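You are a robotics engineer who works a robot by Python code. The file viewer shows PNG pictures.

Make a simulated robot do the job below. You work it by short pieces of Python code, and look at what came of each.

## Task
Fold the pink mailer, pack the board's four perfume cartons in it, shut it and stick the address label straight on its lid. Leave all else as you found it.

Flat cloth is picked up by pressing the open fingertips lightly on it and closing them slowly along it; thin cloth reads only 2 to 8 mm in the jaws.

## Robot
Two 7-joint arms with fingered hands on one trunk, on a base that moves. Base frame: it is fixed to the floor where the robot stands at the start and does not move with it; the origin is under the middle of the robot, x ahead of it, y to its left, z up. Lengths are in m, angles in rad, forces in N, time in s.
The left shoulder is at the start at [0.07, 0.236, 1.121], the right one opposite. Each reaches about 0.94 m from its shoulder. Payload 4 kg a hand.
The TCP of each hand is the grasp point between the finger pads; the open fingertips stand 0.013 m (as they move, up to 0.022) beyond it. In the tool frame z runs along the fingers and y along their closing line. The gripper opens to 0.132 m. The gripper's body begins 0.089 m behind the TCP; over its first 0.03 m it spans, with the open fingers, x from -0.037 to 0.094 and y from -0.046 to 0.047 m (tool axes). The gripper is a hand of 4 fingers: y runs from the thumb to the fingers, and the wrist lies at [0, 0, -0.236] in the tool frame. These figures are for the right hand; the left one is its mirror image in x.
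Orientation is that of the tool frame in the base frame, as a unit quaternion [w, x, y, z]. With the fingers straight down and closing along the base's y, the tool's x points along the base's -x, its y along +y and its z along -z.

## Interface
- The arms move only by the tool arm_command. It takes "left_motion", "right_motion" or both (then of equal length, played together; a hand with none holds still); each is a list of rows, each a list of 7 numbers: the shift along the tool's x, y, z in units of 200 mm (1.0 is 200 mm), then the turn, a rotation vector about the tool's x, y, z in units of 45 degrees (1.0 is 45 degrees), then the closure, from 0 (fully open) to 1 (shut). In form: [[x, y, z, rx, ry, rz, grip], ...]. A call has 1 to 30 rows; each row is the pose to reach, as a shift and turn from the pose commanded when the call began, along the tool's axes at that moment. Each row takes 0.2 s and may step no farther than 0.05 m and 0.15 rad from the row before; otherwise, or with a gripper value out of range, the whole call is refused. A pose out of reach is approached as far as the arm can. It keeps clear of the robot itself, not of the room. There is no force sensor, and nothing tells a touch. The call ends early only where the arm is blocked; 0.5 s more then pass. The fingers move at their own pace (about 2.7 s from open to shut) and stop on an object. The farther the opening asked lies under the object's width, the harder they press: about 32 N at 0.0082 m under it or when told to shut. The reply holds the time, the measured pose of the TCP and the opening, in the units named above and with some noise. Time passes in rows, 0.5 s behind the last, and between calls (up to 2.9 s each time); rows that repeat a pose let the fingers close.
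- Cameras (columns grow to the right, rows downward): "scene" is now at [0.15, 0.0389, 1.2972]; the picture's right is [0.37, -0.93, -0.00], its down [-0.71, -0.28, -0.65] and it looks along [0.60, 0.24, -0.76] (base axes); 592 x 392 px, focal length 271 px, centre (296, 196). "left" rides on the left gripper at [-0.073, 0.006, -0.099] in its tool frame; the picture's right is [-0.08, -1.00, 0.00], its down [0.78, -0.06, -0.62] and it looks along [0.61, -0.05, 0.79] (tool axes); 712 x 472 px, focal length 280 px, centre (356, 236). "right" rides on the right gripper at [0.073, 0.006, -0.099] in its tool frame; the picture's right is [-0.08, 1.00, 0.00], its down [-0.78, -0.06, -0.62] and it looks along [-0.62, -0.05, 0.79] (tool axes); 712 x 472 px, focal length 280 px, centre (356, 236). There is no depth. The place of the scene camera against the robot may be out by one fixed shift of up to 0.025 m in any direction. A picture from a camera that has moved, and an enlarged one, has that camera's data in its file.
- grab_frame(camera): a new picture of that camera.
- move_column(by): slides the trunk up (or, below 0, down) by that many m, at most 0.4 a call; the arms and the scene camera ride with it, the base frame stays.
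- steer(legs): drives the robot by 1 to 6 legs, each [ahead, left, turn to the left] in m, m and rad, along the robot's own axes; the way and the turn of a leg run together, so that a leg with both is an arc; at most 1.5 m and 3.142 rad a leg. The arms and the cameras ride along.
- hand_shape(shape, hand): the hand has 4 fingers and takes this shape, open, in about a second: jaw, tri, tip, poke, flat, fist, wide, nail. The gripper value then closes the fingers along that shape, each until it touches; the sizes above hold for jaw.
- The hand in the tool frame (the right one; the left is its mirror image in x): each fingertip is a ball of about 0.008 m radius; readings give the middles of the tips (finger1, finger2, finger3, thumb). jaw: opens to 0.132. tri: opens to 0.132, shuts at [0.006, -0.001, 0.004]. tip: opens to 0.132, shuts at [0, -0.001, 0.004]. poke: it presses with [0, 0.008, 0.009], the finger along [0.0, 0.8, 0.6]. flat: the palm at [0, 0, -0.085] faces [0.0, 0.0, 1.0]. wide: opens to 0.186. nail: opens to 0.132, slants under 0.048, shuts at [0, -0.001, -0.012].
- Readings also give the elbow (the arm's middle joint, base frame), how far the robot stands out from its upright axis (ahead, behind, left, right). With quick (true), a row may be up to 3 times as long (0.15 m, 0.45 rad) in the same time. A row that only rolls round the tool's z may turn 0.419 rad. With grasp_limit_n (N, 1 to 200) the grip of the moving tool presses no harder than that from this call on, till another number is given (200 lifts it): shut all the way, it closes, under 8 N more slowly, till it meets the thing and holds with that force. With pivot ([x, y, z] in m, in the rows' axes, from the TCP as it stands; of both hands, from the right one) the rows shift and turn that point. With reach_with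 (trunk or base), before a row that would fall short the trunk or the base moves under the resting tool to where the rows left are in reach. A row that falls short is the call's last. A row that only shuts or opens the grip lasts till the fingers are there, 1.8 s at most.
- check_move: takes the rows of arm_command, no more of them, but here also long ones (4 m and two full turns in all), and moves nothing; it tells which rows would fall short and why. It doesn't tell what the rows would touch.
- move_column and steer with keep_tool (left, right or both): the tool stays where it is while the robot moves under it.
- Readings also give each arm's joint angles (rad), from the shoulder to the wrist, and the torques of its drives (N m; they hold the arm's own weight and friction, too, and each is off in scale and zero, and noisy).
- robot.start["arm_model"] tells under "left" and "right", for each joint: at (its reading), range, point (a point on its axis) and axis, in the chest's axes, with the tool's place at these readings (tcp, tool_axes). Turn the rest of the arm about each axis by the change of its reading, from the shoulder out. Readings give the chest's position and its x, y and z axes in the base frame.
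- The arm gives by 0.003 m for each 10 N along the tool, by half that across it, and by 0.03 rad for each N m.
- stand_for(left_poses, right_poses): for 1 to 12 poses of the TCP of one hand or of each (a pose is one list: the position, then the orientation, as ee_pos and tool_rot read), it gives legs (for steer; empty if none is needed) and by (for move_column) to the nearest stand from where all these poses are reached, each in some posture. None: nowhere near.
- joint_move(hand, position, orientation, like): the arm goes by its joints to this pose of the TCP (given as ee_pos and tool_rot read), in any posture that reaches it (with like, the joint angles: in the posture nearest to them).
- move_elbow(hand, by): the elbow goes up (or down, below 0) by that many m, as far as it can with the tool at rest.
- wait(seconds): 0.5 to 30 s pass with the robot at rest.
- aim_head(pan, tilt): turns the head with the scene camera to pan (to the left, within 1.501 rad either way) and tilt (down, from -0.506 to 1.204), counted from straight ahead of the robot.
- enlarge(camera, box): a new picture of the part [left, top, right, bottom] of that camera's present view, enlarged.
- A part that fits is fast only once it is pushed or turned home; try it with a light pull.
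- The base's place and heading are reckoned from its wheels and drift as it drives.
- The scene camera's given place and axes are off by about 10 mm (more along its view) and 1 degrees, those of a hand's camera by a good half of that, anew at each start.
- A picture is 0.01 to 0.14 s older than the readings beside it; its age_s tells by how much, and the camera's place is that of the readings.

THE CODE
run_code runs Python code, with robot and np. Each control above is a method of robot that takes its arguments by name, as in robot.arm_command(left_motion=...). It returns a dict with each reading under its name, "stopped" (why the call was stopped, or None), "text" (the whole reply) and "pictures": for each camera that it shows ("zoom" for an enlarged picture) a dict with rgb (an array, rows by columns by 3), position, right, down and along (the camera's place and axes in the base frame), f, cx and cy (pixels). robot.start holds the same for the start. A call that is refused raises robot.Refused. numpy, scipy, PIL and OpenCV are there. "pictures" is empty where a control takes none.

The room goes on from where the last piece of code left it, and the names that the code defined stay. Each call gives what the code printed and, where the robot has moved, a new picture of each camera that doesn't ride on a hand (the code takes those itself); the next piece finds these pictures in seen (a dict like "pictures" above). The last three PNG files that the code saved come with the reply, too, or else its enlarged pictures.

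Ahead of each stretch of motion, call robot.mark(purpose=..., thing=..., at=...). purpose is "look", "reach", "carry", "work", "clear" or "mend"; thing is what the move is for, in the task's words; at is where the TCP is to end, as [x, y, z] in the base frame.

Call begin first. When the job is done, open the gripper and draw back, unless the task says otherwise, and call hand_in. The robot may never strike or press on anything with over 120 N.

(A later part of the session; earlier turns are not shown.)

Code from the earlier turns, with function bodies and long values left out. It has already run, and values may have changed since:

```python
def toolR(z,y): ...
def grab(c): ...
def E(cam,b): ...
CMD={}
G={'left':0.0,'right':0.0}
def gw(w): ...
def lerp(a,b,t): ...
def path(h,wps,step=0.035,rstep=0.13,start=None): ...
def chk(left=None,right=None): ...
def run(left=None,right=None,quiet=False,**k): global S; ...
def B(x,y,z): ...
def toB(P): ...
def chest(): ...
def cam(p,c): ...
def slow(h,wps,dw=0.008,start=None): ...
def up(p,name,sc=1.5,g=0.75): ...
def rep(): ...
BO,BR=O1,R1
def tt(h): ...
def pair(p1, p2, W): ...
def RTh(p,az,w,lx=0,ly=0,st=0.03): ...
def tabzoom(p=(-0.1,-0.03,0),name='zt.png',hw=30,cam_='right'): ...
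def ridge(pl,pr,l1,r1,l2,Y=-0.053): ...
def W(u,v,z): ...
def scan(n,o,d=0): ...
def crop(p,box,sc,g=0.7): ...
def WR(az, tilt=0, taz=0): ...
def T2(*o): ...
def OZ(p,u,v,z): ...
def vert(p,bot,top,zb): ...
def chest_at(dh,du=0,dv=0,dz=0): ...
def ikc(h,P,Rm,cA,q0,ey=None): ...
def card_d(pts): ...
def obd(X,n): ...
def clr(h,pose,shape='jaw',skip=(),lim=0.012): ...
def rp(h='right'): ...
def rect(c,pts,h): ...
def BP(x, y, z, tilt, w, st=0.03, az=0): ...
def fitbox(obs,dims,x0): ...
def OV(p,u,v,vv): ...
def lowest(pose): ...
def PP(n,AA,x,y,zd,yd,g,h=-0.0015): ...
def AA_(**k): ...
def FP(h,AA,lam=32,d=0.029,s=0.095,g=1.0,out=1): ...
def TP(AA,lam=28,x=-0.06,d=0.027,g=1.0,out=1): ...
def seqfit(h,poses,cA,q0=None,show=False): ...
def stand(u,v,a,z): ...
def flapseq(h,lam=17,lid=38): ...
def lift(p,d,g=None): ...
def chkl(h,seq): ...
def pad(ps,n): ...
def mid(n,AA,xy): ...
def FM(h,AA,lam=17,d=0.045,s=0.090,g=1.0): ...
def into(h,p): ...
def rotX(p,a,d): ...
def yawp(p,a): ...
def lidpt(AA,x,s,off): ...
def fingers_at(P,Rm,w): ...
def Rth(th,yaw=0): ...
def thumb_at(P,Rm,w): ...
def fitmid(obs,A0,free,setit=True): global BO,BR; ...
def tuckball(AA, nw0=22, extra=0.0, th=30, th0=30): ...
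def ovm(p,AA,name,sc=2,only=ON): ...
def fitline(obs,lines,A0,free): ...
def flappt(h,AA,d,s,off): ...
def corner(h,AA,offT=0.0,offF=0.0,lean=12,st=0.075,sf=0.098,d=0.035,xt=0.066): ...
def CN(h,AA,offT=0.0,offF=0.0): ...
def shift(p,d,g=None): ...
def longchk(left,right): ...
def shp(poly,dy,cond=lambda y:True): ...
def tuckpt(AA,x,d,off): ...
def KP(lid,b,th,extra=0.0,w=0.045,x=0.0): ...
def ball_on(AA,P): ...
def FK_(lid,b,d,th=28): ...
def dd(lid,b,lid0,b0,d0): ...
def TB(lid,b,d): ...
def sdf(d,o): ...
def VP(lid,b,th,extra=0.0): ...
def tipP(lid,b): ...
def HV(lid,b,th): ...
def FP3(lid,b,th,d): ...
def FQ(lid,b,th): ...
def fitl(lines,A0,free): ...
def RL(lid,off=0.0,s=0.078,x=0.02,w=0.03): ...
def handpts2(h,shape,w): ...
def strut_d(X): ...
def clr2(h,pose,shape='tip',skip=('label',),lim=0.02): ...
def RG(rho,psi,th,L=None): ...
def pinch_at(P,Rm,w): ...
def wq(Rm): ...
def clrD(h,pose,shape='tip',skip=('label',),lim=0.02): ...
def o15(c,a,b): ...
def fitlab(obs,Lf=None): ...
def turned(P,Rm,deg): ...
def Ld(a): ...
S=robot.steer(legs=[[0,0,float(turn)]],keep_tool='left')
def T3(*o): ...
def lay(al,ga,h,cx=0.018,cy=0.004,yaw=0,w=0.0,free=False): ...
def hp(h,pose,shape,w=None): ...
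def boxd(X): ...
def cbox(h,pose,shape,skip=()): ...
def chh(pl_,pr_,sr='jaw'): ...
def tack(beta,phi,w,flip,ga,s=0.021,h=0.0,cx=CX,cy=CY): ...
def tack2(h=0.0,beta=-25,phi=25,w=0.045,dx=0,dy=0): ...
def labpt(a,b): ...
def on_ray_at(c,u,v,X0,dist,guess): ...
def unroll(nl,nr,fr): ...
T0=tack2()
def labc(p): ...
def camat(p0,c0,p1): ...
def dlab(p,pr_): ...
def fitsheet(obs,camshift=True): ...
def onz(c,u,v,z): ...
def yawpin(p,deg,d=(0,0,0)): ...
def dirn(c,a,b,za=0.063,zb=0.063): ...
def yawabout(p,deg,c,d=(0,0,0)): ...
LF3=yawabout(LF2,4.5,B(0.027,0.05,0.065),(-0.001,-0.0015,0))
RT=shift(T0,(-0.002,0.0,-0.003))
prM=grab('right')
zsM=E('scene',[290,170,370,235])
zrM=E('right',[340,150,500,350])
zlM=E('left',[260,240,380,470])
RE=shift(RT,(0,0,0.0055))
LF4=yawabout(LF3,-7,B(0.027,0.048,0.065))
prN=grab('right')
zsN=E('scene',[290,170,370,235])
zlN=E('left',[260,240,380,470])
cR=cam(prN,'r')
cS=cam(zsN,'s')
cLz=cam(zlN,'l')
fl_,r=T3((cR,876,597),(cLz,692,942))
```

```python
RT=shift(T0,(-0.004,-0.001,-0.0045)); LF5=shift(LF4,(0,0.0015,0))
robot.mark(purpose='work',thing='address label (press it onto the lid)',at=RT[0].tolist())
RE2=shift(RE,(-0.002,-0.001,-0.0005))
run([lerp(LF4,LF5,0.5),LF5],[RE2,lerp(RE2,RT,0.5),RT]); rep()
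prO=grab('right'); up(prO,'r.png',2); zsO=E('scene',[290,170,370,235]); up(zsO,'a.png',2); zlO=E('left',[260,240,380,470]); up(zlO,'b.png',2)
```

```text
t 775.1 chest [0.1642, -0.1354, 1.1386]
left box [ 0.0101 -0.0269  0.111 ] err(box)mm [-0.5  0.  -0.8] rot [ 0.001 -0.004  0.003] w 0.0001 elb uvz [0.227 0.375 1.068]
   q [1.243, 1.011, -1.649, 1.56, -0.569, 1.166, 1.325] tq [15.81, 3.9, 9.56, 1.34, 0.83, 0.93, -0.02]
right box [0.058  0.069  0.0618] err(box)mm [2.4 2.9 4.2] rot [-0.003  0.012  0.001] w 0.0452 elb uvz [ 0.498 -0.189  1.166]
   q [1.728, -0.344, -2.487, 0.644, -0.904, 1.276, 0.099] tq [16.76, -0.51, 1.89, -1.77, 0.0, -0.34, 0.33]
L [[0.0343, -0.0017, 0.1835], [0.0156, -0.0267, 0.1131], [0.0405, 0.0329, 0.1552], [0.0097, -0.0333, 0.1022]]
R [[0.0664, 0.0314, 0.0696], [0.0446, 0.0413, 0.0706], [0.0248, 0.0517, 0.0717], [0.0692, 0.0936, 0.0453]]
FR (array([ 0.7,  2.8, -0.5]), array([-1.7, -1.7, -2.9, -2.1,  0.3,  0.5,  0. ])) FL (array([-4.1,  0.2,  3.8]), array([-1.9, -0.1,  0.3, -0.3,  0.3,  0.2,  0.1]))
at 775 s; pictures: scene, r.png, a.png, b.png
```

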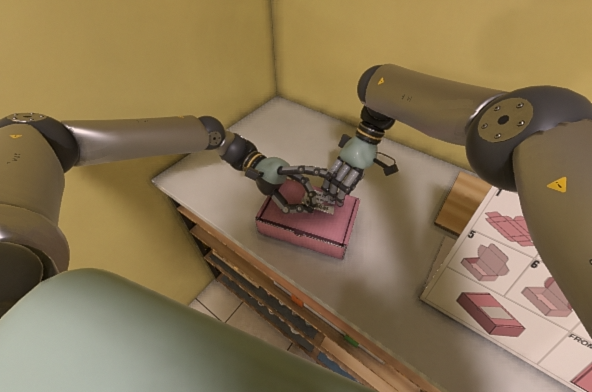

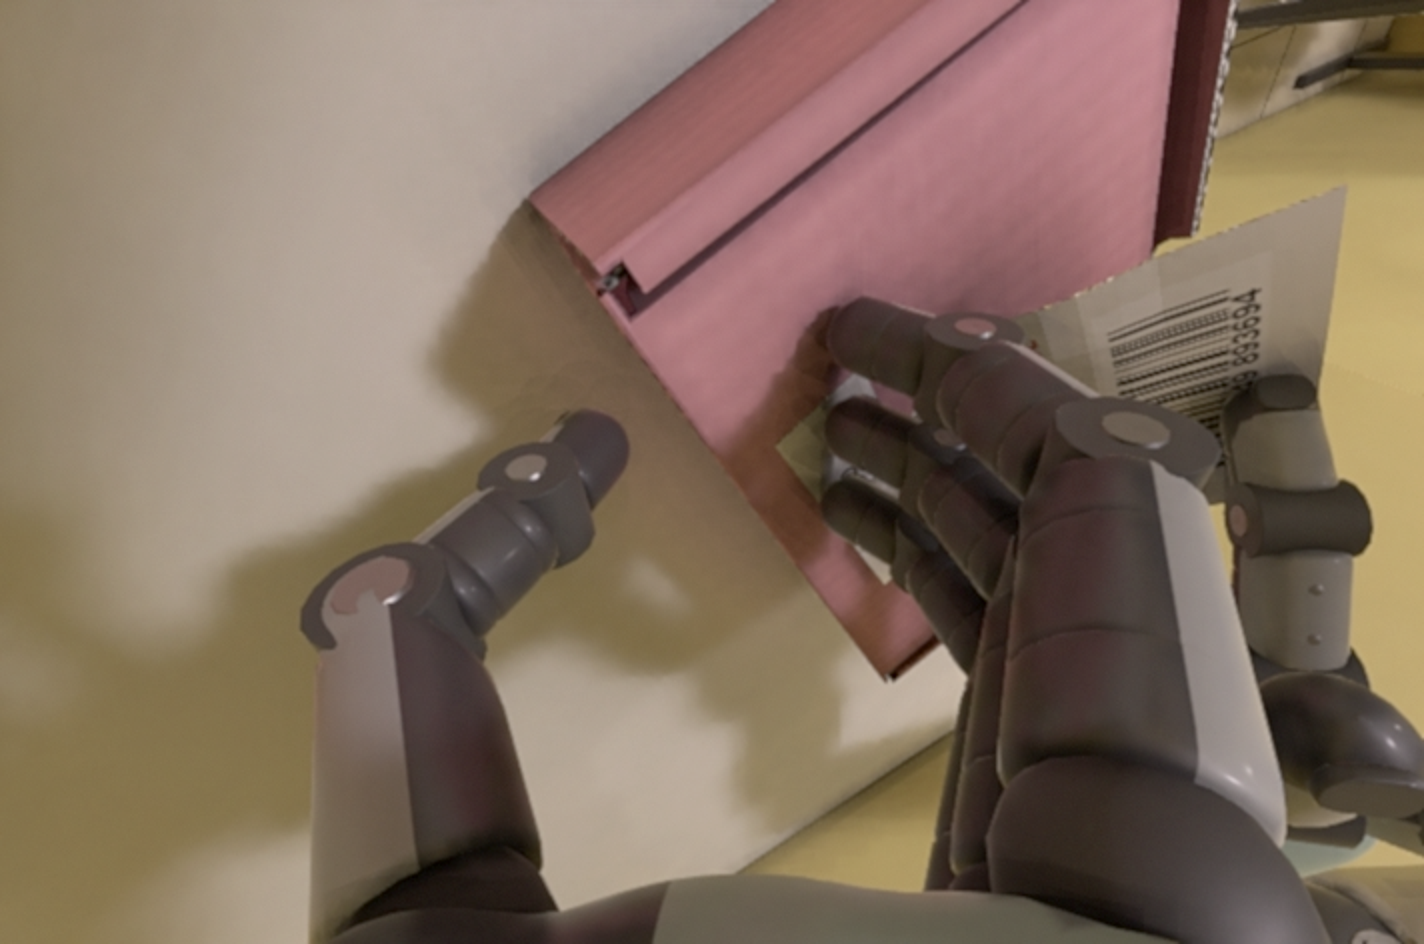

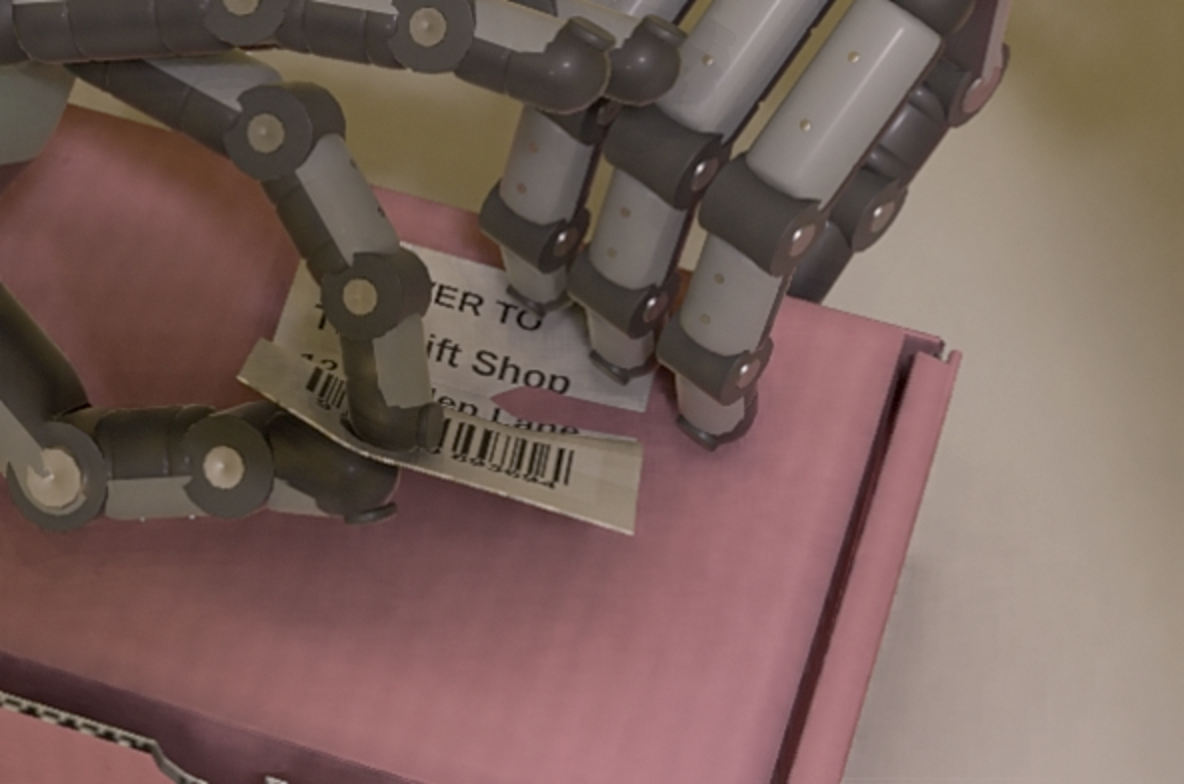

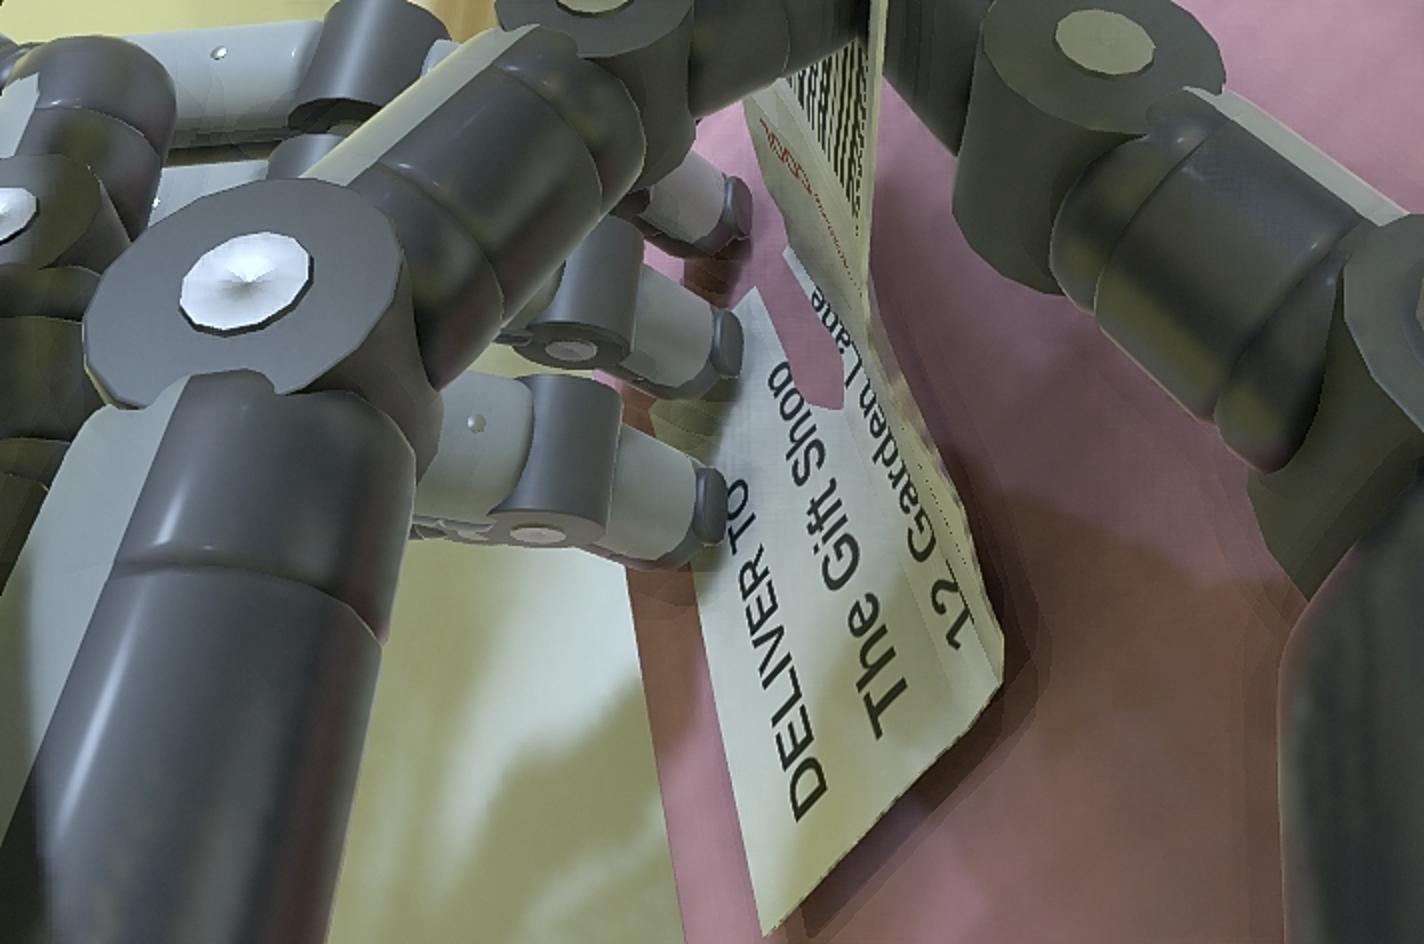

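```python
cR=cam(prO,'r'); cS=cam(zsO,'s'); cLz=cam(zlO,'l')
fl_,r=T3((cR,886,585),(cLz,763,938)); print('fl',toB(fl_).round(4),r)
print('right edge',dirn(cR,(775,446),(850,374)),'hinge',dirn(cR,(629,323),(886,679),0.0615,0.0615))
print('scene right edge',dirn(cS,(655,372),(644,410)),'left edge',dirn(cS,(302,262),(272,342),0.066,0.066),'far',dirn(cS,(404,243),(500,269),0.065,0.063))
print('left cam: far edge',dirn(cLz,(648,408),(697,605)),'hinge',dirn(cLz,(626,570),(684,940),0.0615,0.0615))
```

```text
fl [-0.023   0.0539  0.0679] [0.0001, 0.0001]
right edge (array([0.0522, 0.0605, 0.063 ]), array([0.0556, 0.0374, 0.063 ]), np.float64(-81.6)) hinge (array([0.0976, 0.0711, 0.0615]), array([-0.0999,  0.071 ,  0.0615]), np.float64(-180.0))
scene right edge (array([0.0614, 0.0446, 0.063 ]), array([0.062 , 0.0345, 0.063 ]), np.float64(-87.0)) left edge (array([-0.0144,  0.0458,  0.066 ]), array([-0.013 ,  0.0235,  0.066 ]), np.float64(-86.5)) far (array([0.0036, 0.0588, 0.065 ]), array([0.024 , 0.0604, 0.063 ]), np.float64(4.5))
left cam: far edge (array([0.0534, 0.0595, 0.063 ]), array([0.0182, 0.0581, 0.063 ]), np.float64(-177.7)) hinge (array([0.034 , 0.0727, 0.0615]), array([-0.0138,  0.0734,  0.0615]), np.float64(179.2))
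at 775 s; pictures: none, as the robot has not moved
```

```python
RE=shift(RT,(0,0,0.0068)); LF6=yawabout(LF5,-4.5,B(0.027,0.048,0.065),(0.001,0.001,0))
print(chh(LF6,RE),cbox('left',LF6,'tip'))
robot.mark(purpose='mend',thing='address label (straighten it)',at=LF6[0].tolist())
run([LF5]*2+[lerp(LF5,LF6,f) for f in (0.34,0.67,1)],[lerp(RT,RE,0.6),RE,RE,RE,RE,RE,lerp(RE,RT,0.4),lerp(RE,RT,0.75),RT]); rep()
prO=grab('right'); up(prO,'r.png',2); zsO=E('scene',[290,170,370,235]); up(zsO,'a.png',2); zlO=E('left',[260,240,380,470]); up(zlO,'b.png',2)
```

```text
('f3_1', 'f3_0', 13) ('th0', 12)
t 777.4 chest [0.1642, -0.1352, 1.1385]
left box [ 0.0038 -0.0238  0.1113] err(box)mm [-2.   0.5 -0.5] rot [-0.001 -0.004  0.002] w 0.0001 elb uvz [0.253 0.365 1.078]
   q [1.34, 0.939, -1.765, 1.466, -0.637, 1.274, 1.232] tq [17.25, 2.39, 9.49, 0.63, 0.68, 1.1, 0.01]
right box [0.0578 0.0674 0.0611] err(box)mm [2.1 1.3 3.5] rot [-0.007  0.011  0.002] w 0.0453 elb uvz [ 0.498 -0.185  1.163]
   q [1.728, -0.346, -2.489, 0.644, -0.901, 1.278, 0.101] tq [17.77, 0.06, 1.41, -2.39, -0.15, -0.64, 0.35]
L [[0.03, -0.0005, 0.1838], [0.01, -0.0238, 0.113], [0.0389, 0.0334, 0.1554], [0.0039, -0.0311, 0.1033]]
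R [[0.0662, 0.0299, 0.069], [0.0443, 0.0397, 0.07], [0.0242, 0.0486, 0.0702], [0.069, 0.092, 0.0445]]
FR (array([1.7, 3.9, 0.4]), array([-1.6, -1.9, -2.9, -2. ,  0.2,  0.5,  0. ])) FL (array([-3. ,  1.4,  4.5]), array([-1. , -1.2, -0.2, -0.9,  0.1,  0.3,  0.2]))
at 777 s; pictures: scene, r.png, a.png, b.png
```

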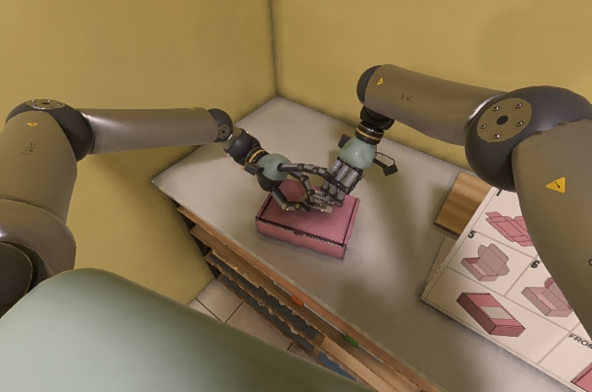

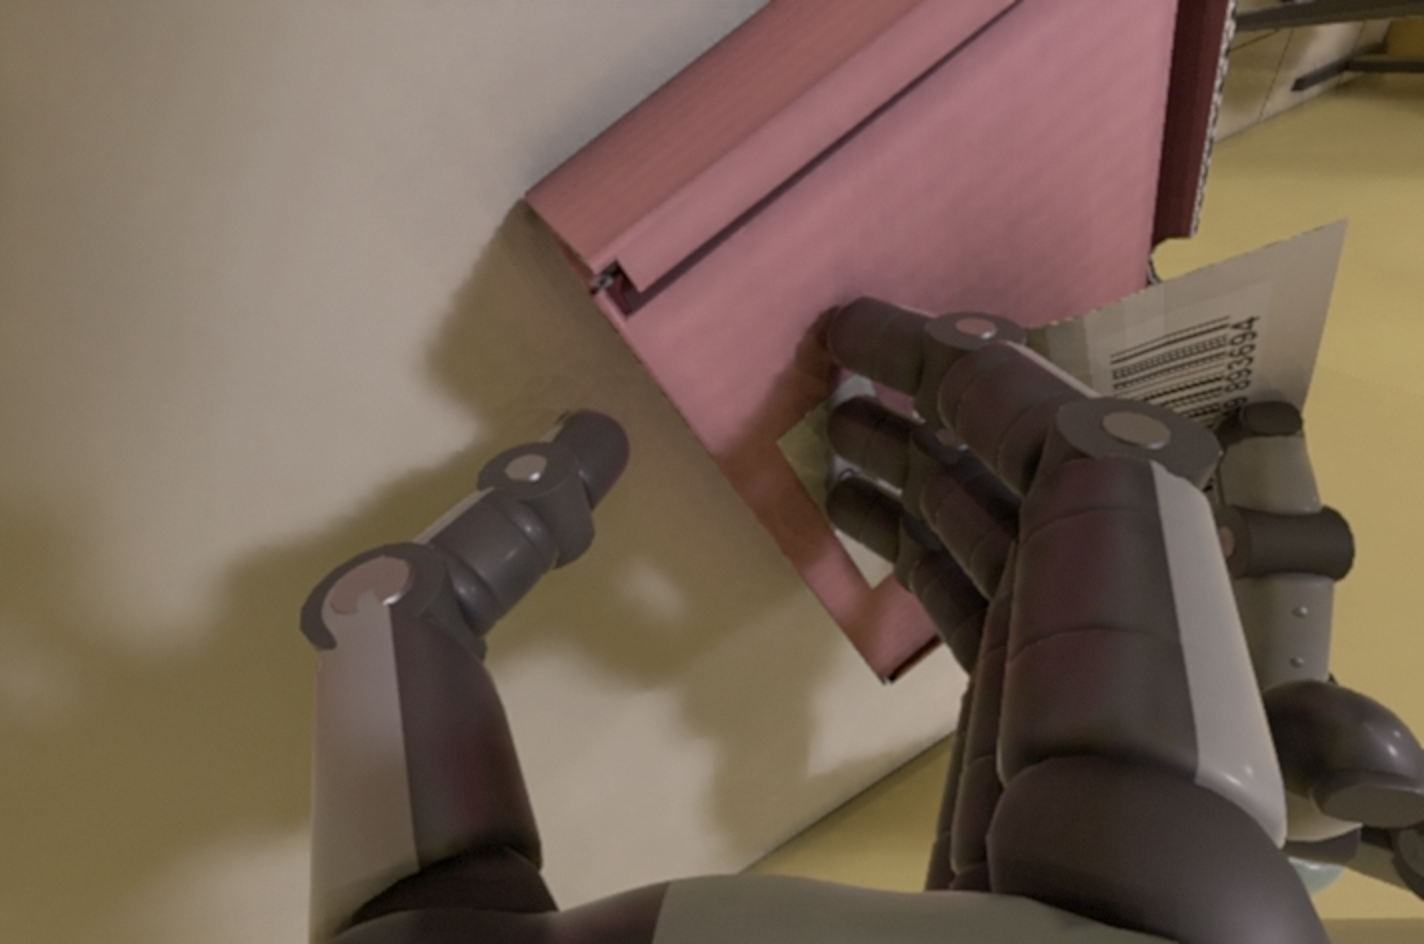

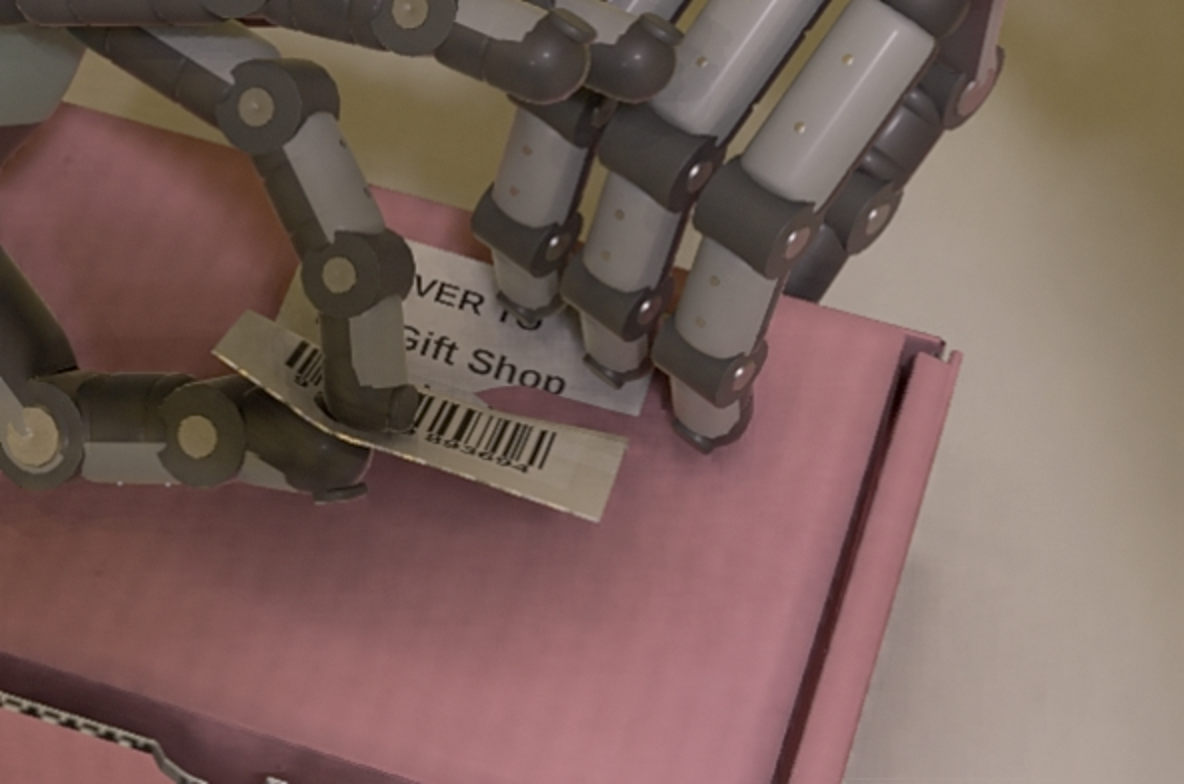

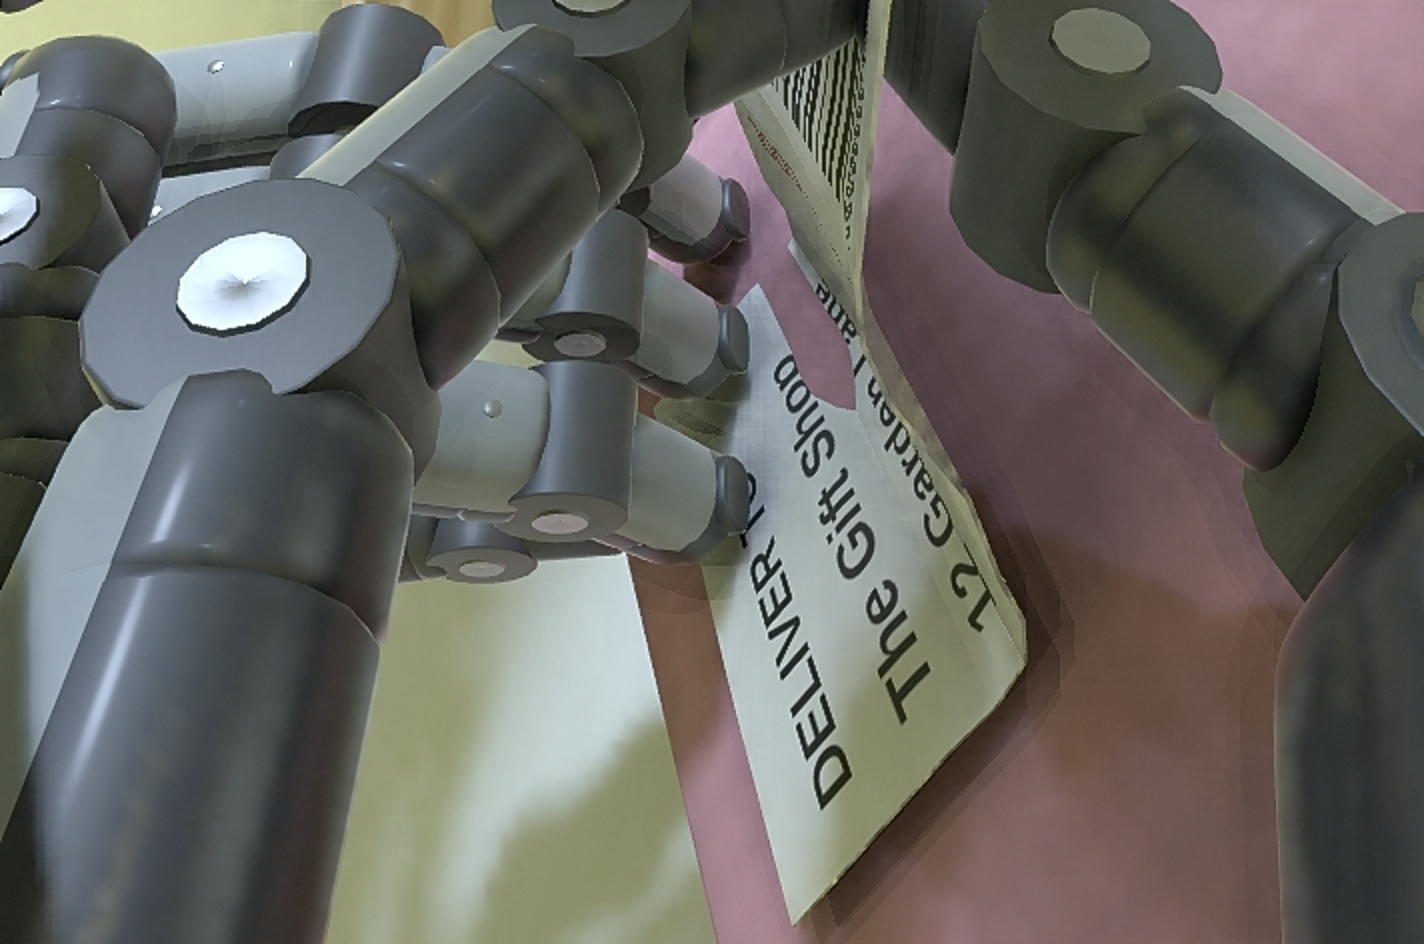

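```python
cR=cam(prO,'r'); cS=cam(zsO,'s'); cLz=cam(zlO,'l')
fl_,r=T3((cR,873,589),(cLz,793,926)); print('fl',toB(fl_).round(4),r)
print('right edge',dirn(cR,(777,444),(851,377)),'hinge',dirn(cR,(623,324),(883,682),0.0615,0.0615))
print('scene right edge',dirn(cS,(652,376),(639,416)),'far',dirn(cS,(408,240),(492,264),0.065,0.063))
print('left cam: far edge',dirn(cLz,(654,405),(712,605)),'hinge',dirn(cLz,(629,556),(719,940),0.0615,0.0615))
LO=(LF6[0],LF6[1],gw(0.016))
LW1=shift(LO,(-0.02,-0.018,0.004)); LW2=shift(LO,(-0.065,-0.045,0.015),gw(0.022))
print([ (chh(p,RT)[2],cbox('left',p,'tip')) for p in (LO,LW1,LW2)])
```

```text
fl [-0.0227  0.0567  0.0654] [0.001, 0.001]
right edge (array([0.0523, 0.0596, 0.063 ]), array([0.0547, 0.0372, 0.063 ]), np.float64(-84.0)) hinge (array([0.0981, 0.0719, 0.0615]), array([-0.099 ,  0.0723,  0.0615]), np.float64(179.9))
scene right edge (array([0.061 , 0.0434, 0.063 ]), array([0.0613, 0.0326, 0.063 ]), np.float64(-88.4)) far (array([0.0039, 0.0597, 0.065 ]), array([0.0219, 0.061 , 0.063 ]), np.float64(4.1))
left cam: far edge (array([0.0528, 0.0554, 0.063 ]), array([0.0165, 0.0557, 0.063 ]), np.float64(179.5)) hinge (array([0.0369, 0.0702, 0.0615]), array([-0.015 ,  0.0706,  0.0615]), np.float64(179.6))
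[(21, ('th0', 10)), (39, ('th0', 14)), (80, ('th0', 25))]
at 777 s; pictures: none, as the robot has not moved
```

```python
LW3=shift(LO,(-0.085,-0.06,0.03),gw(0.024))
robot.mark(purpose='clear',thing='address label',at=LW3[0].tolist())
pL=[LO,LO]+slow('left',[(*LW1,0.007),(*LW2,0.014),(*LW3,0.016)],start=LO)
t=chk(pL)
if 'every row' in t:
    run(pL); rep()
    prP=grab('right'); up(prP,'r.png',2); plP=grab('left'); up(plP,'l.png',2); zsP=E('scene',[260,165,380,260]); up(zsP,'a.png',2)
```

```text
every row is in reach
left fingertips at the last pose, as now bent (base frame): [[0.389, 0.29, 0.968], [0.358, 0.292, 0.896], [0.421, 0.305, 0.938], [0.349, 0.292, 0.886]]
t 781.3 chest [0.1627, -0.1333, 1.1387]
left box [-0.0811 -0.0841  0.1403] err(box)mm [-1.9  0.3 -1.5] rot [-0.001 -0.004  0.002] w 0.0219 elb uvz [0.182 0.396 1.12 ]
   q [1.522, 1.173, -1.941, 1.618, -0.799, 1.36, 1.049] tq [14.73, 0.88, 8.63, 0.02, 0.36, 1.25, -0.07]
right box [0.0564 0.0668 0.0609] err(box)mm [0.8 0.7 3.3] rot [-0.007  0.012  0.006] w 0.0447 elb uvz [ 0.498 -0.185  1.163]
   q [1.726, -0.347, -2.492, 0.642, -0.897, 1.285, 0.101] tq [18.82, 1.31, -0.29, -2.46, -0.41, -1.26, 0.41]
L [[-0.0602, -0.0404, 0.235], [-0.0699, -0.0751, 0.1549], [-0.0528, -0.0069, 0.2049], [-0.0852, -0.0963, 0.1234]]
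R [[0.065, 0.0293, 0.0688], [0.0445, 0.0401, 0.0695], [0.0242, 0.0491, 0.0697], [0.0675, 0.0914, 0.0443]]
FR (array([4.1, 5.6, 0.1]), array([-0.9, -2.3, -3.4, -1.6,  0.3,  0.4, -0. ])) FL (array([-3.5,  0.4,  3.6]), array([-2.7, -2.6, -0.3, -1.5,  0.1,  0.5,  0.1]))
at 781 s; pictures: scene, r.png, l.png, a.png
```

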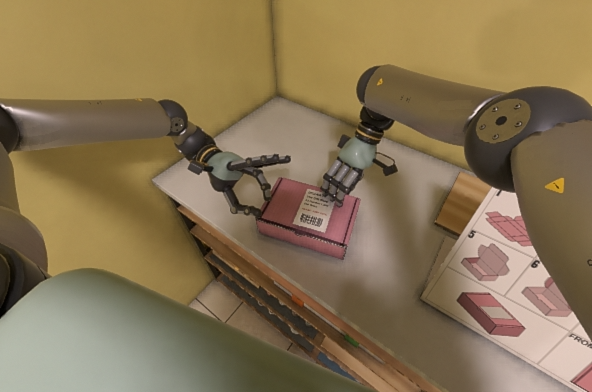

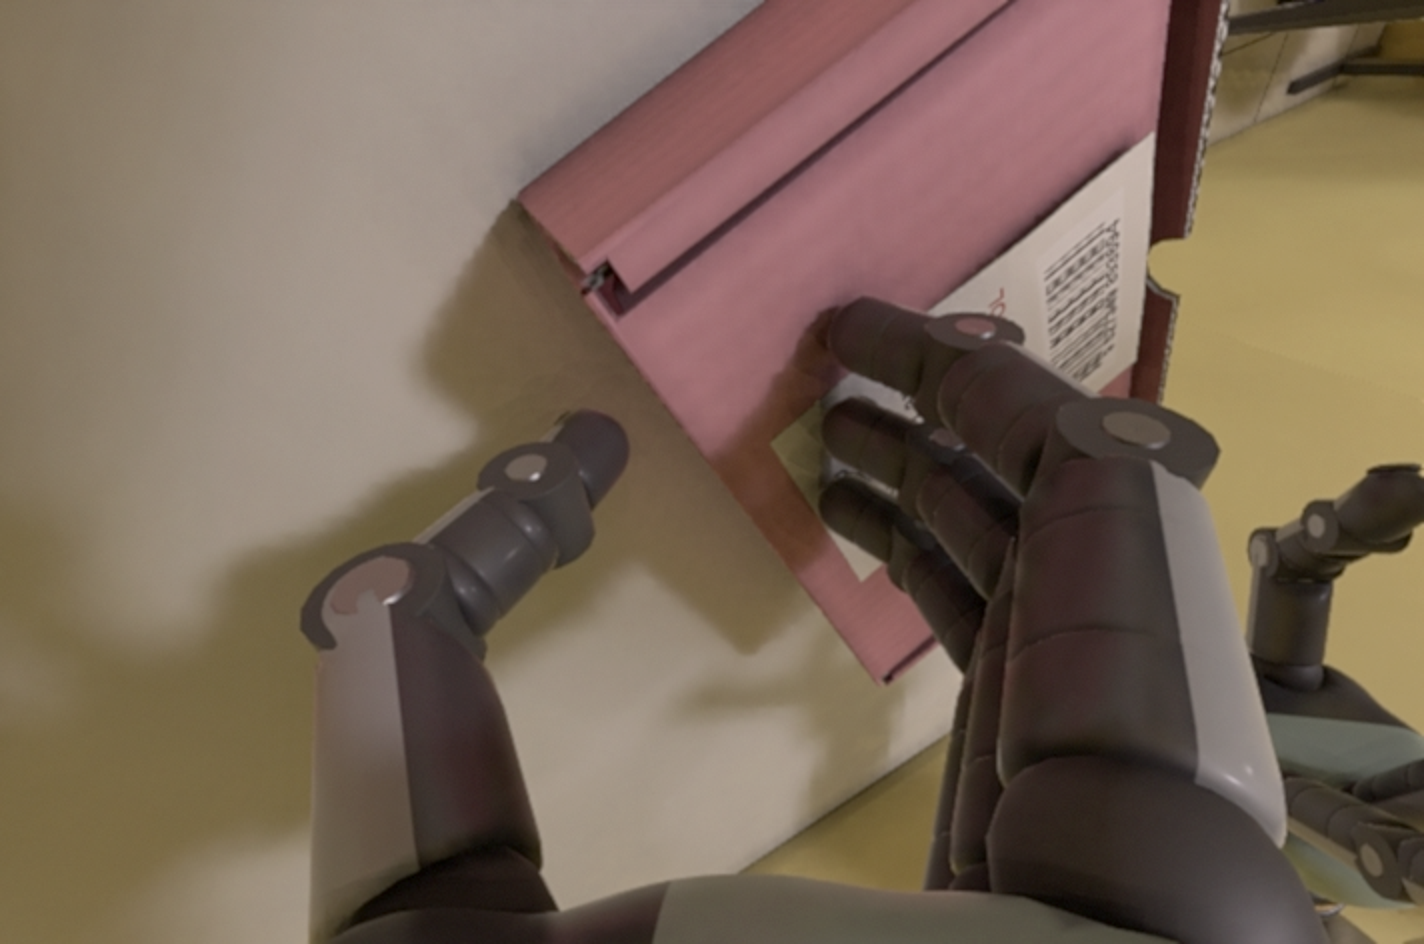

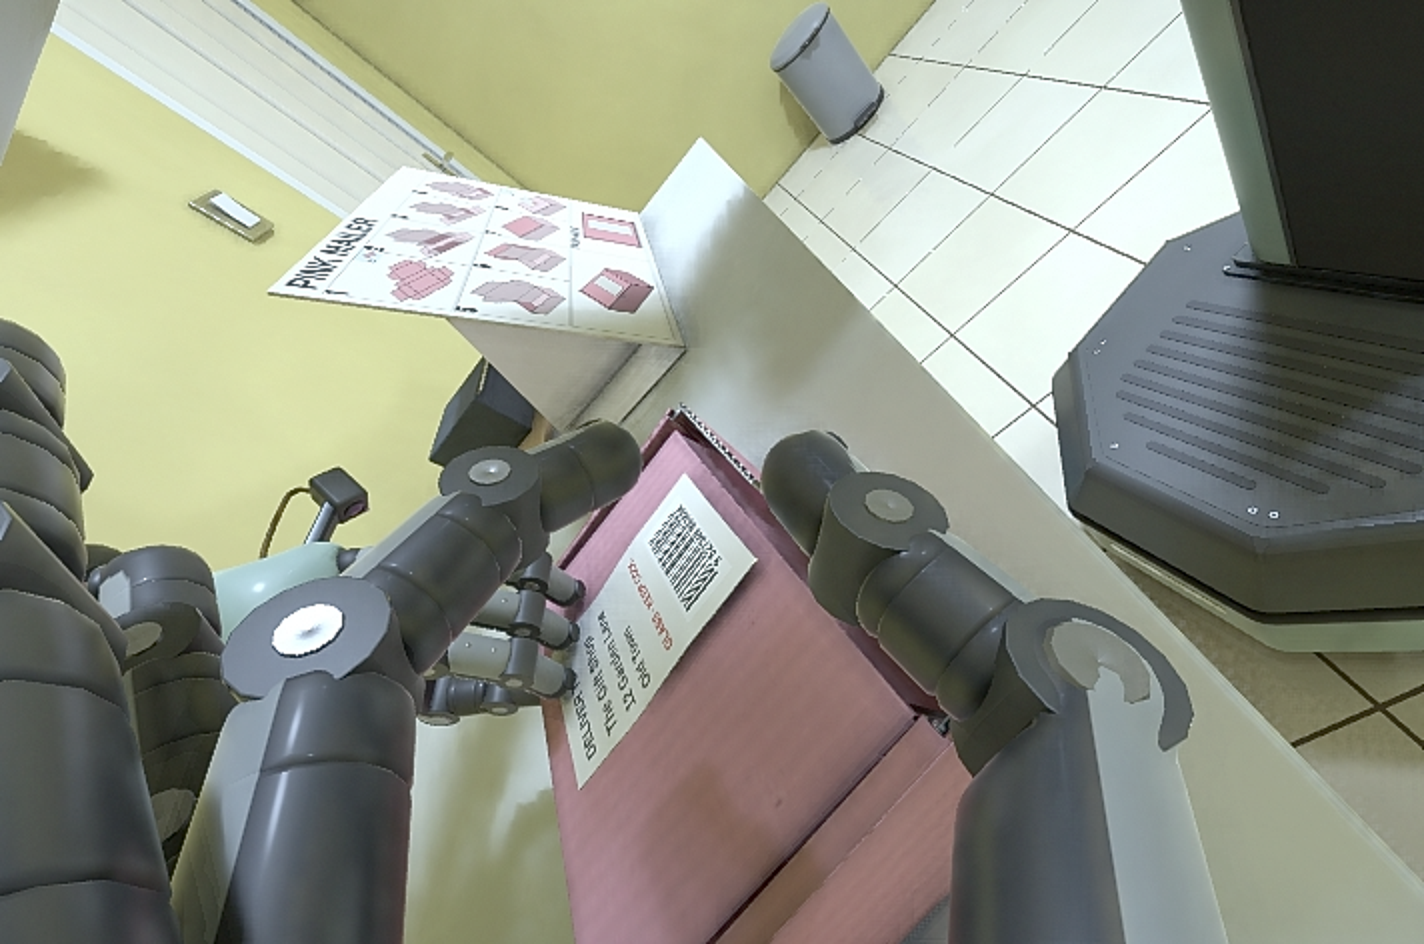

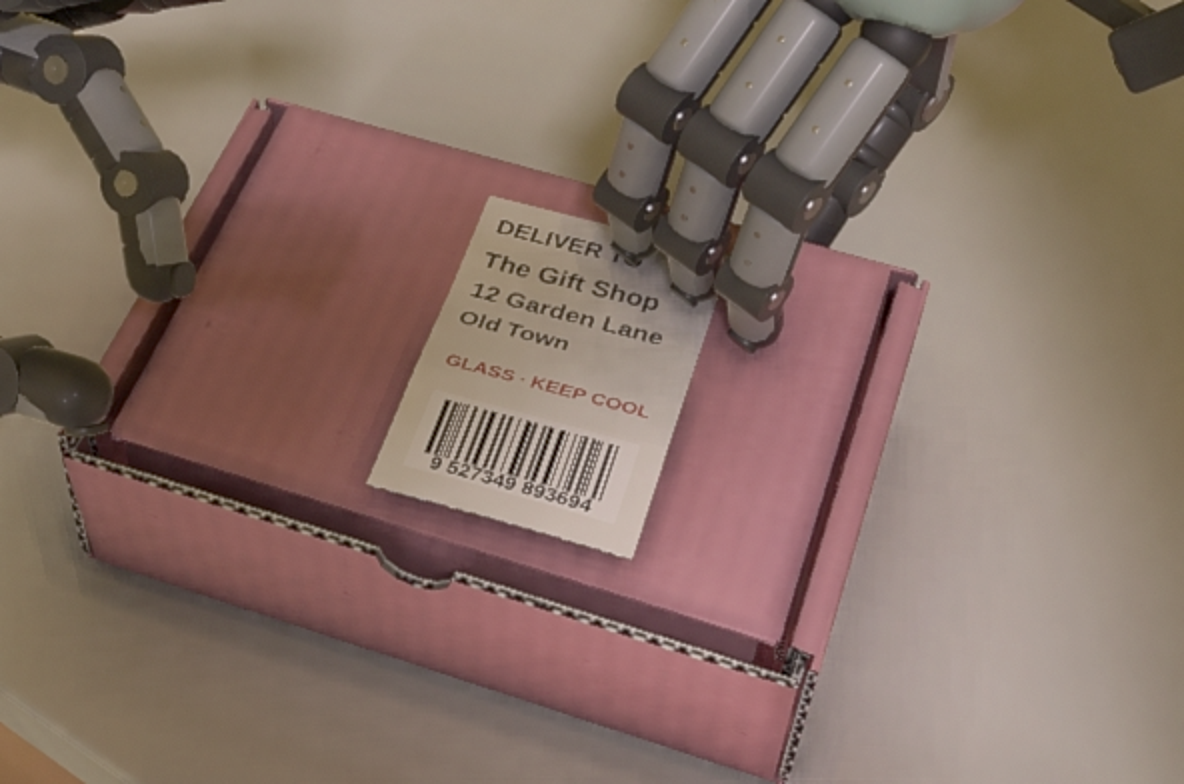

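```python
cS=cam(zsP,'s'); cR=cam(prP,'r'); cL=cam(plP,'l')
print('left edge',dirn(cS,(490,196),(368,484),0.063,0.068),'right edge',dirn(cS,(714,310),(633,558),0.063,0.068))
print('lid L',dirn(cS,(287,107),(112,437),0.0615,0.06),'lid R',dirn(cS,(890,268),(777,645),0.0615,0.06))
print('nr',T3((cR,1156,131),(cL,686,474))[0].round(4),toB(T3((cR,1156,131),(cL,686,474))[0]).round(4),'nl',toB(T3((cR,1138,362),(cL,757,559))[0]).round(4),'fl',toB(T3((cR,861,581),(cL,580,789))[0]).round(4))
Rd=BR@toolR((0,-0.03,-1),(0,-1,0))
def dab(x,y,z,Rm=Rd,w=0.03): return fingers_at(B(x,y,z),Rm,w)
up0=shift(RT,(0,0,0.014)); d1=dab(0.016,-0.003,0.065); d2=dab(0.016,-0.046,0.064)
pR=slow('right',[(*up0,0.007),(*shift(d1,(0,0,0.020)),0.014),(*shift(d1,(0,0,0.008)),0.006),(*d1,0.003)])+[d1]
pR+=slow('right',[(*shift(d1,(0,0,0.013)),0.007),(*shift(d2,(0,0,0.014)),0.015),(*shift(d2,(0,0,0.008)),0.006),(*d2,0.003)],start=d1)+[d2]
print(len(pR)); LC=(CMD['left'][0],CMD['left'][1],G['left']); print(min(chh(LC,p)[2] for p in pR),[cbox('right',p,'jaw') for p in pR[:10]])
chk(None,pR); seqfit('right',[d1,d2,dab(0.008,0.05,0.066)],chest(),show=True);
```

```text
left edge (array([-0.0152,  0.0586,  0.063 ]), array([-0.0108, -0.0566,  0.068 ]), np.float64(-87.8)) right edge (array([0.0612, 0.0386, 0.063 ]), array([ 0.0641, -0.0546,  0.068 ]), np.float64(-88.2))
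lid L (array([-0.0889,  0.0738,  0.0615]), array([-0.0868, -0.0614,  0.06  ]), np.float64(-89.1)) lid R (array([0.1059, 0.0731, 0.0615]), array([ 0.1063, -0.0623,  0.06  ]), np.float64(-89.8))
nr [0.4597 0.2095 0.8146] [ 0.0542 -0.0558  0.0613] nl [-0.0213 -0.0578  0.0622] fl [-0.0225  0.0571  0.0613]
23
-3 [('f2_2', 3), ('th2', 8), ('th2', -1), ('th2', -7), ('th2', -1), ('th2', 5), ('th2', 11), ('th2', 5), ('th2', -1), ('th2', -4)]
every row is in reach
right fingertips at the last pose, as now bent (base frame): [[0.454, 0.222, 0.815], [0.44, 0.241, 0.816], [0.425, 0.258, 0.816], [0.489, 0.279, 0.816]]
[ 1.85 -0.29 -2.06  1.13 -1.16  0.51 -0.13] err 0.0000 0.000 elb [ 0.497 -0.196  1.215] wr [0.575 0.074 1.059]
[ 1.88 -0.24 -2.01  1.34 -1.13  0.43  0.02] err 0.0000 0.000 elb [ 0.504 -0.211  1.227] wr [0.534 0.063 1.058]
[ 1.79 -0.4  -2.16  0.8  -1.18  0.63 -0.32] err 0.0027 0.022 elb [ 0.478 -0.166  1.191] wr [0.621 0.088 1.06 ]
at 781 s; pictures: scene
```

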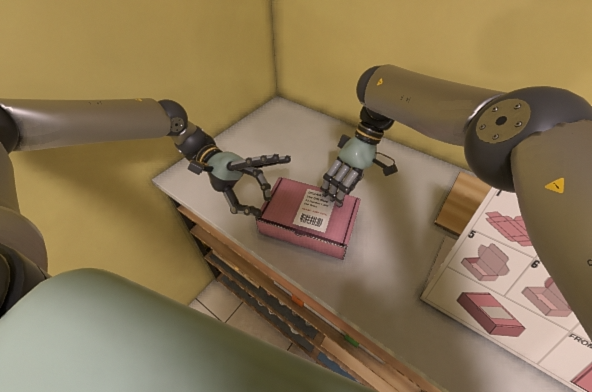

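```python
LP=shift(LC,(-0.04,-0.045,0.01))
upA=lerp(shift(RT,(0,0.002,0.03)),shift(d1,(0,0,0.03)),0.25)
pR=slow('right',[(*shift(RT,(0,0.002,0.014)),0.007),(*upA,0.014),(*shift(d1,(0,0,0.022)),0.014),(*shift(d1,(0,0,0.008)),0.007),(*d1,0.003)])+[d1]
pR+=slow('right',[(*shift(d1,(0,0,0.013)),0.007),(*shift(d2,(0,0,0.014)),0.015),(*shift(d2,(0,0,0.008)),0.006),(*d2,0.003)],start=d1)+[d2]
pL=path('left',[(*LP,0.012)])
print(len(pR),min(chh(pL[min(i,len(pL)-1)],p)[2] for i,p in enumerate(pR)),[cbox('right',p,'jaw')[1] for p in pR[:11]])
w,e,ev,q=seqfit('left',[LP],chest(),show=True)
t=chk(pL,pR)
if 'every row' in t and min(cbox('right',p,'jaw')[1] for p in pR[1:8])>=4 and ev[-1][1]<0.45:
    robot.mark(purpose='work',thing='address label (press it down all over)',at=d2[0].tolist())
    run(pL,pR); rep()
    prP=grab('right'); up(prP,'r.png',2); plP=grab('left'); up(plP,'l.png',2)
```

```text
25 47 [0, 5, 10, 4, 6, 6, 8, 11, 13, 6, -1]
[ 1.6   1.27 -1.99  1.67 -1.09  1.38  0.78] err 0.0000 0.000 elb [0.147 0.404 1.129] wr [0.414 0.394 0.943]
every row is in reach
left fingertips at the last pose, as now bent (base frame): [[0.341, 0.31, 0.999], [0.308, 0.296, 0.919], [0.373, 0.325, 0.969], [0.282, 0.295, 0.888]]
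right fingertips at the last pose, as now bent (base frame): [[0.454, 0.222, 0.815], [0.44, 0.241, 0.816], [0.425, 0.258, 0.816], [0.489, 0.279, 0.816]]
t 786.5 chest [0.1613, -0.1343, 1.1358]
left box [-0.1199 -0.1295  0.1506] err(box)mm [-0.6 -0.2 -1.2] rot [-0.001 -0.002 -0.002] w 0.0219 elb uvz [0.142 0.404 1.14 ]
   q [1.756, 1.285, -2.189, 1.707, -0.922, 1.401, 0.895] tq [11.68, -2.07, 8.42, -0.28, 0.29, 1.24, -0.08]
right box [ 0.0182 -0.0192  0.0731] err(box)mm [2.2 3.5 4.8] rot [ 0.019  0.004 -0.005] w 0.031 elb uvz [ 0.499 -0.216  1.24 ]
   q [1.936, -0.232, -2.03, 1.391, -1.086, 0.45, 0.068] tq [11.12, 0.59, 3.46, 0.68, 0.3, 0.75, 0.29]
L [[-0.0986, -0.086, 0.2453], [-0.1086, -0.1206, 0.1651], [-0.0911, -0.0525, 0.2152], [-0.124, -0.1417, 0.1337]]
R [[0.0403, -0.0423, 0.0684], [0.0192, -0.0421, 0.0682], [-0.0049, -0.0426, 0.0686], [0.0185, 0.0036, 0.0691]]
FR (array([ -1.4,   1. , -11.7]), array([-1.6,  2.3,  0.1, -2. ,  0.2,  0.6,  0. ])) FL (array([-1.7,  0.5,  2.6]), array([-5.3, -4.6, -0.2, -2.2,  0. ,  0.7,  0. ]))
at 787 s; pictures: scene, r.png, l.png
```

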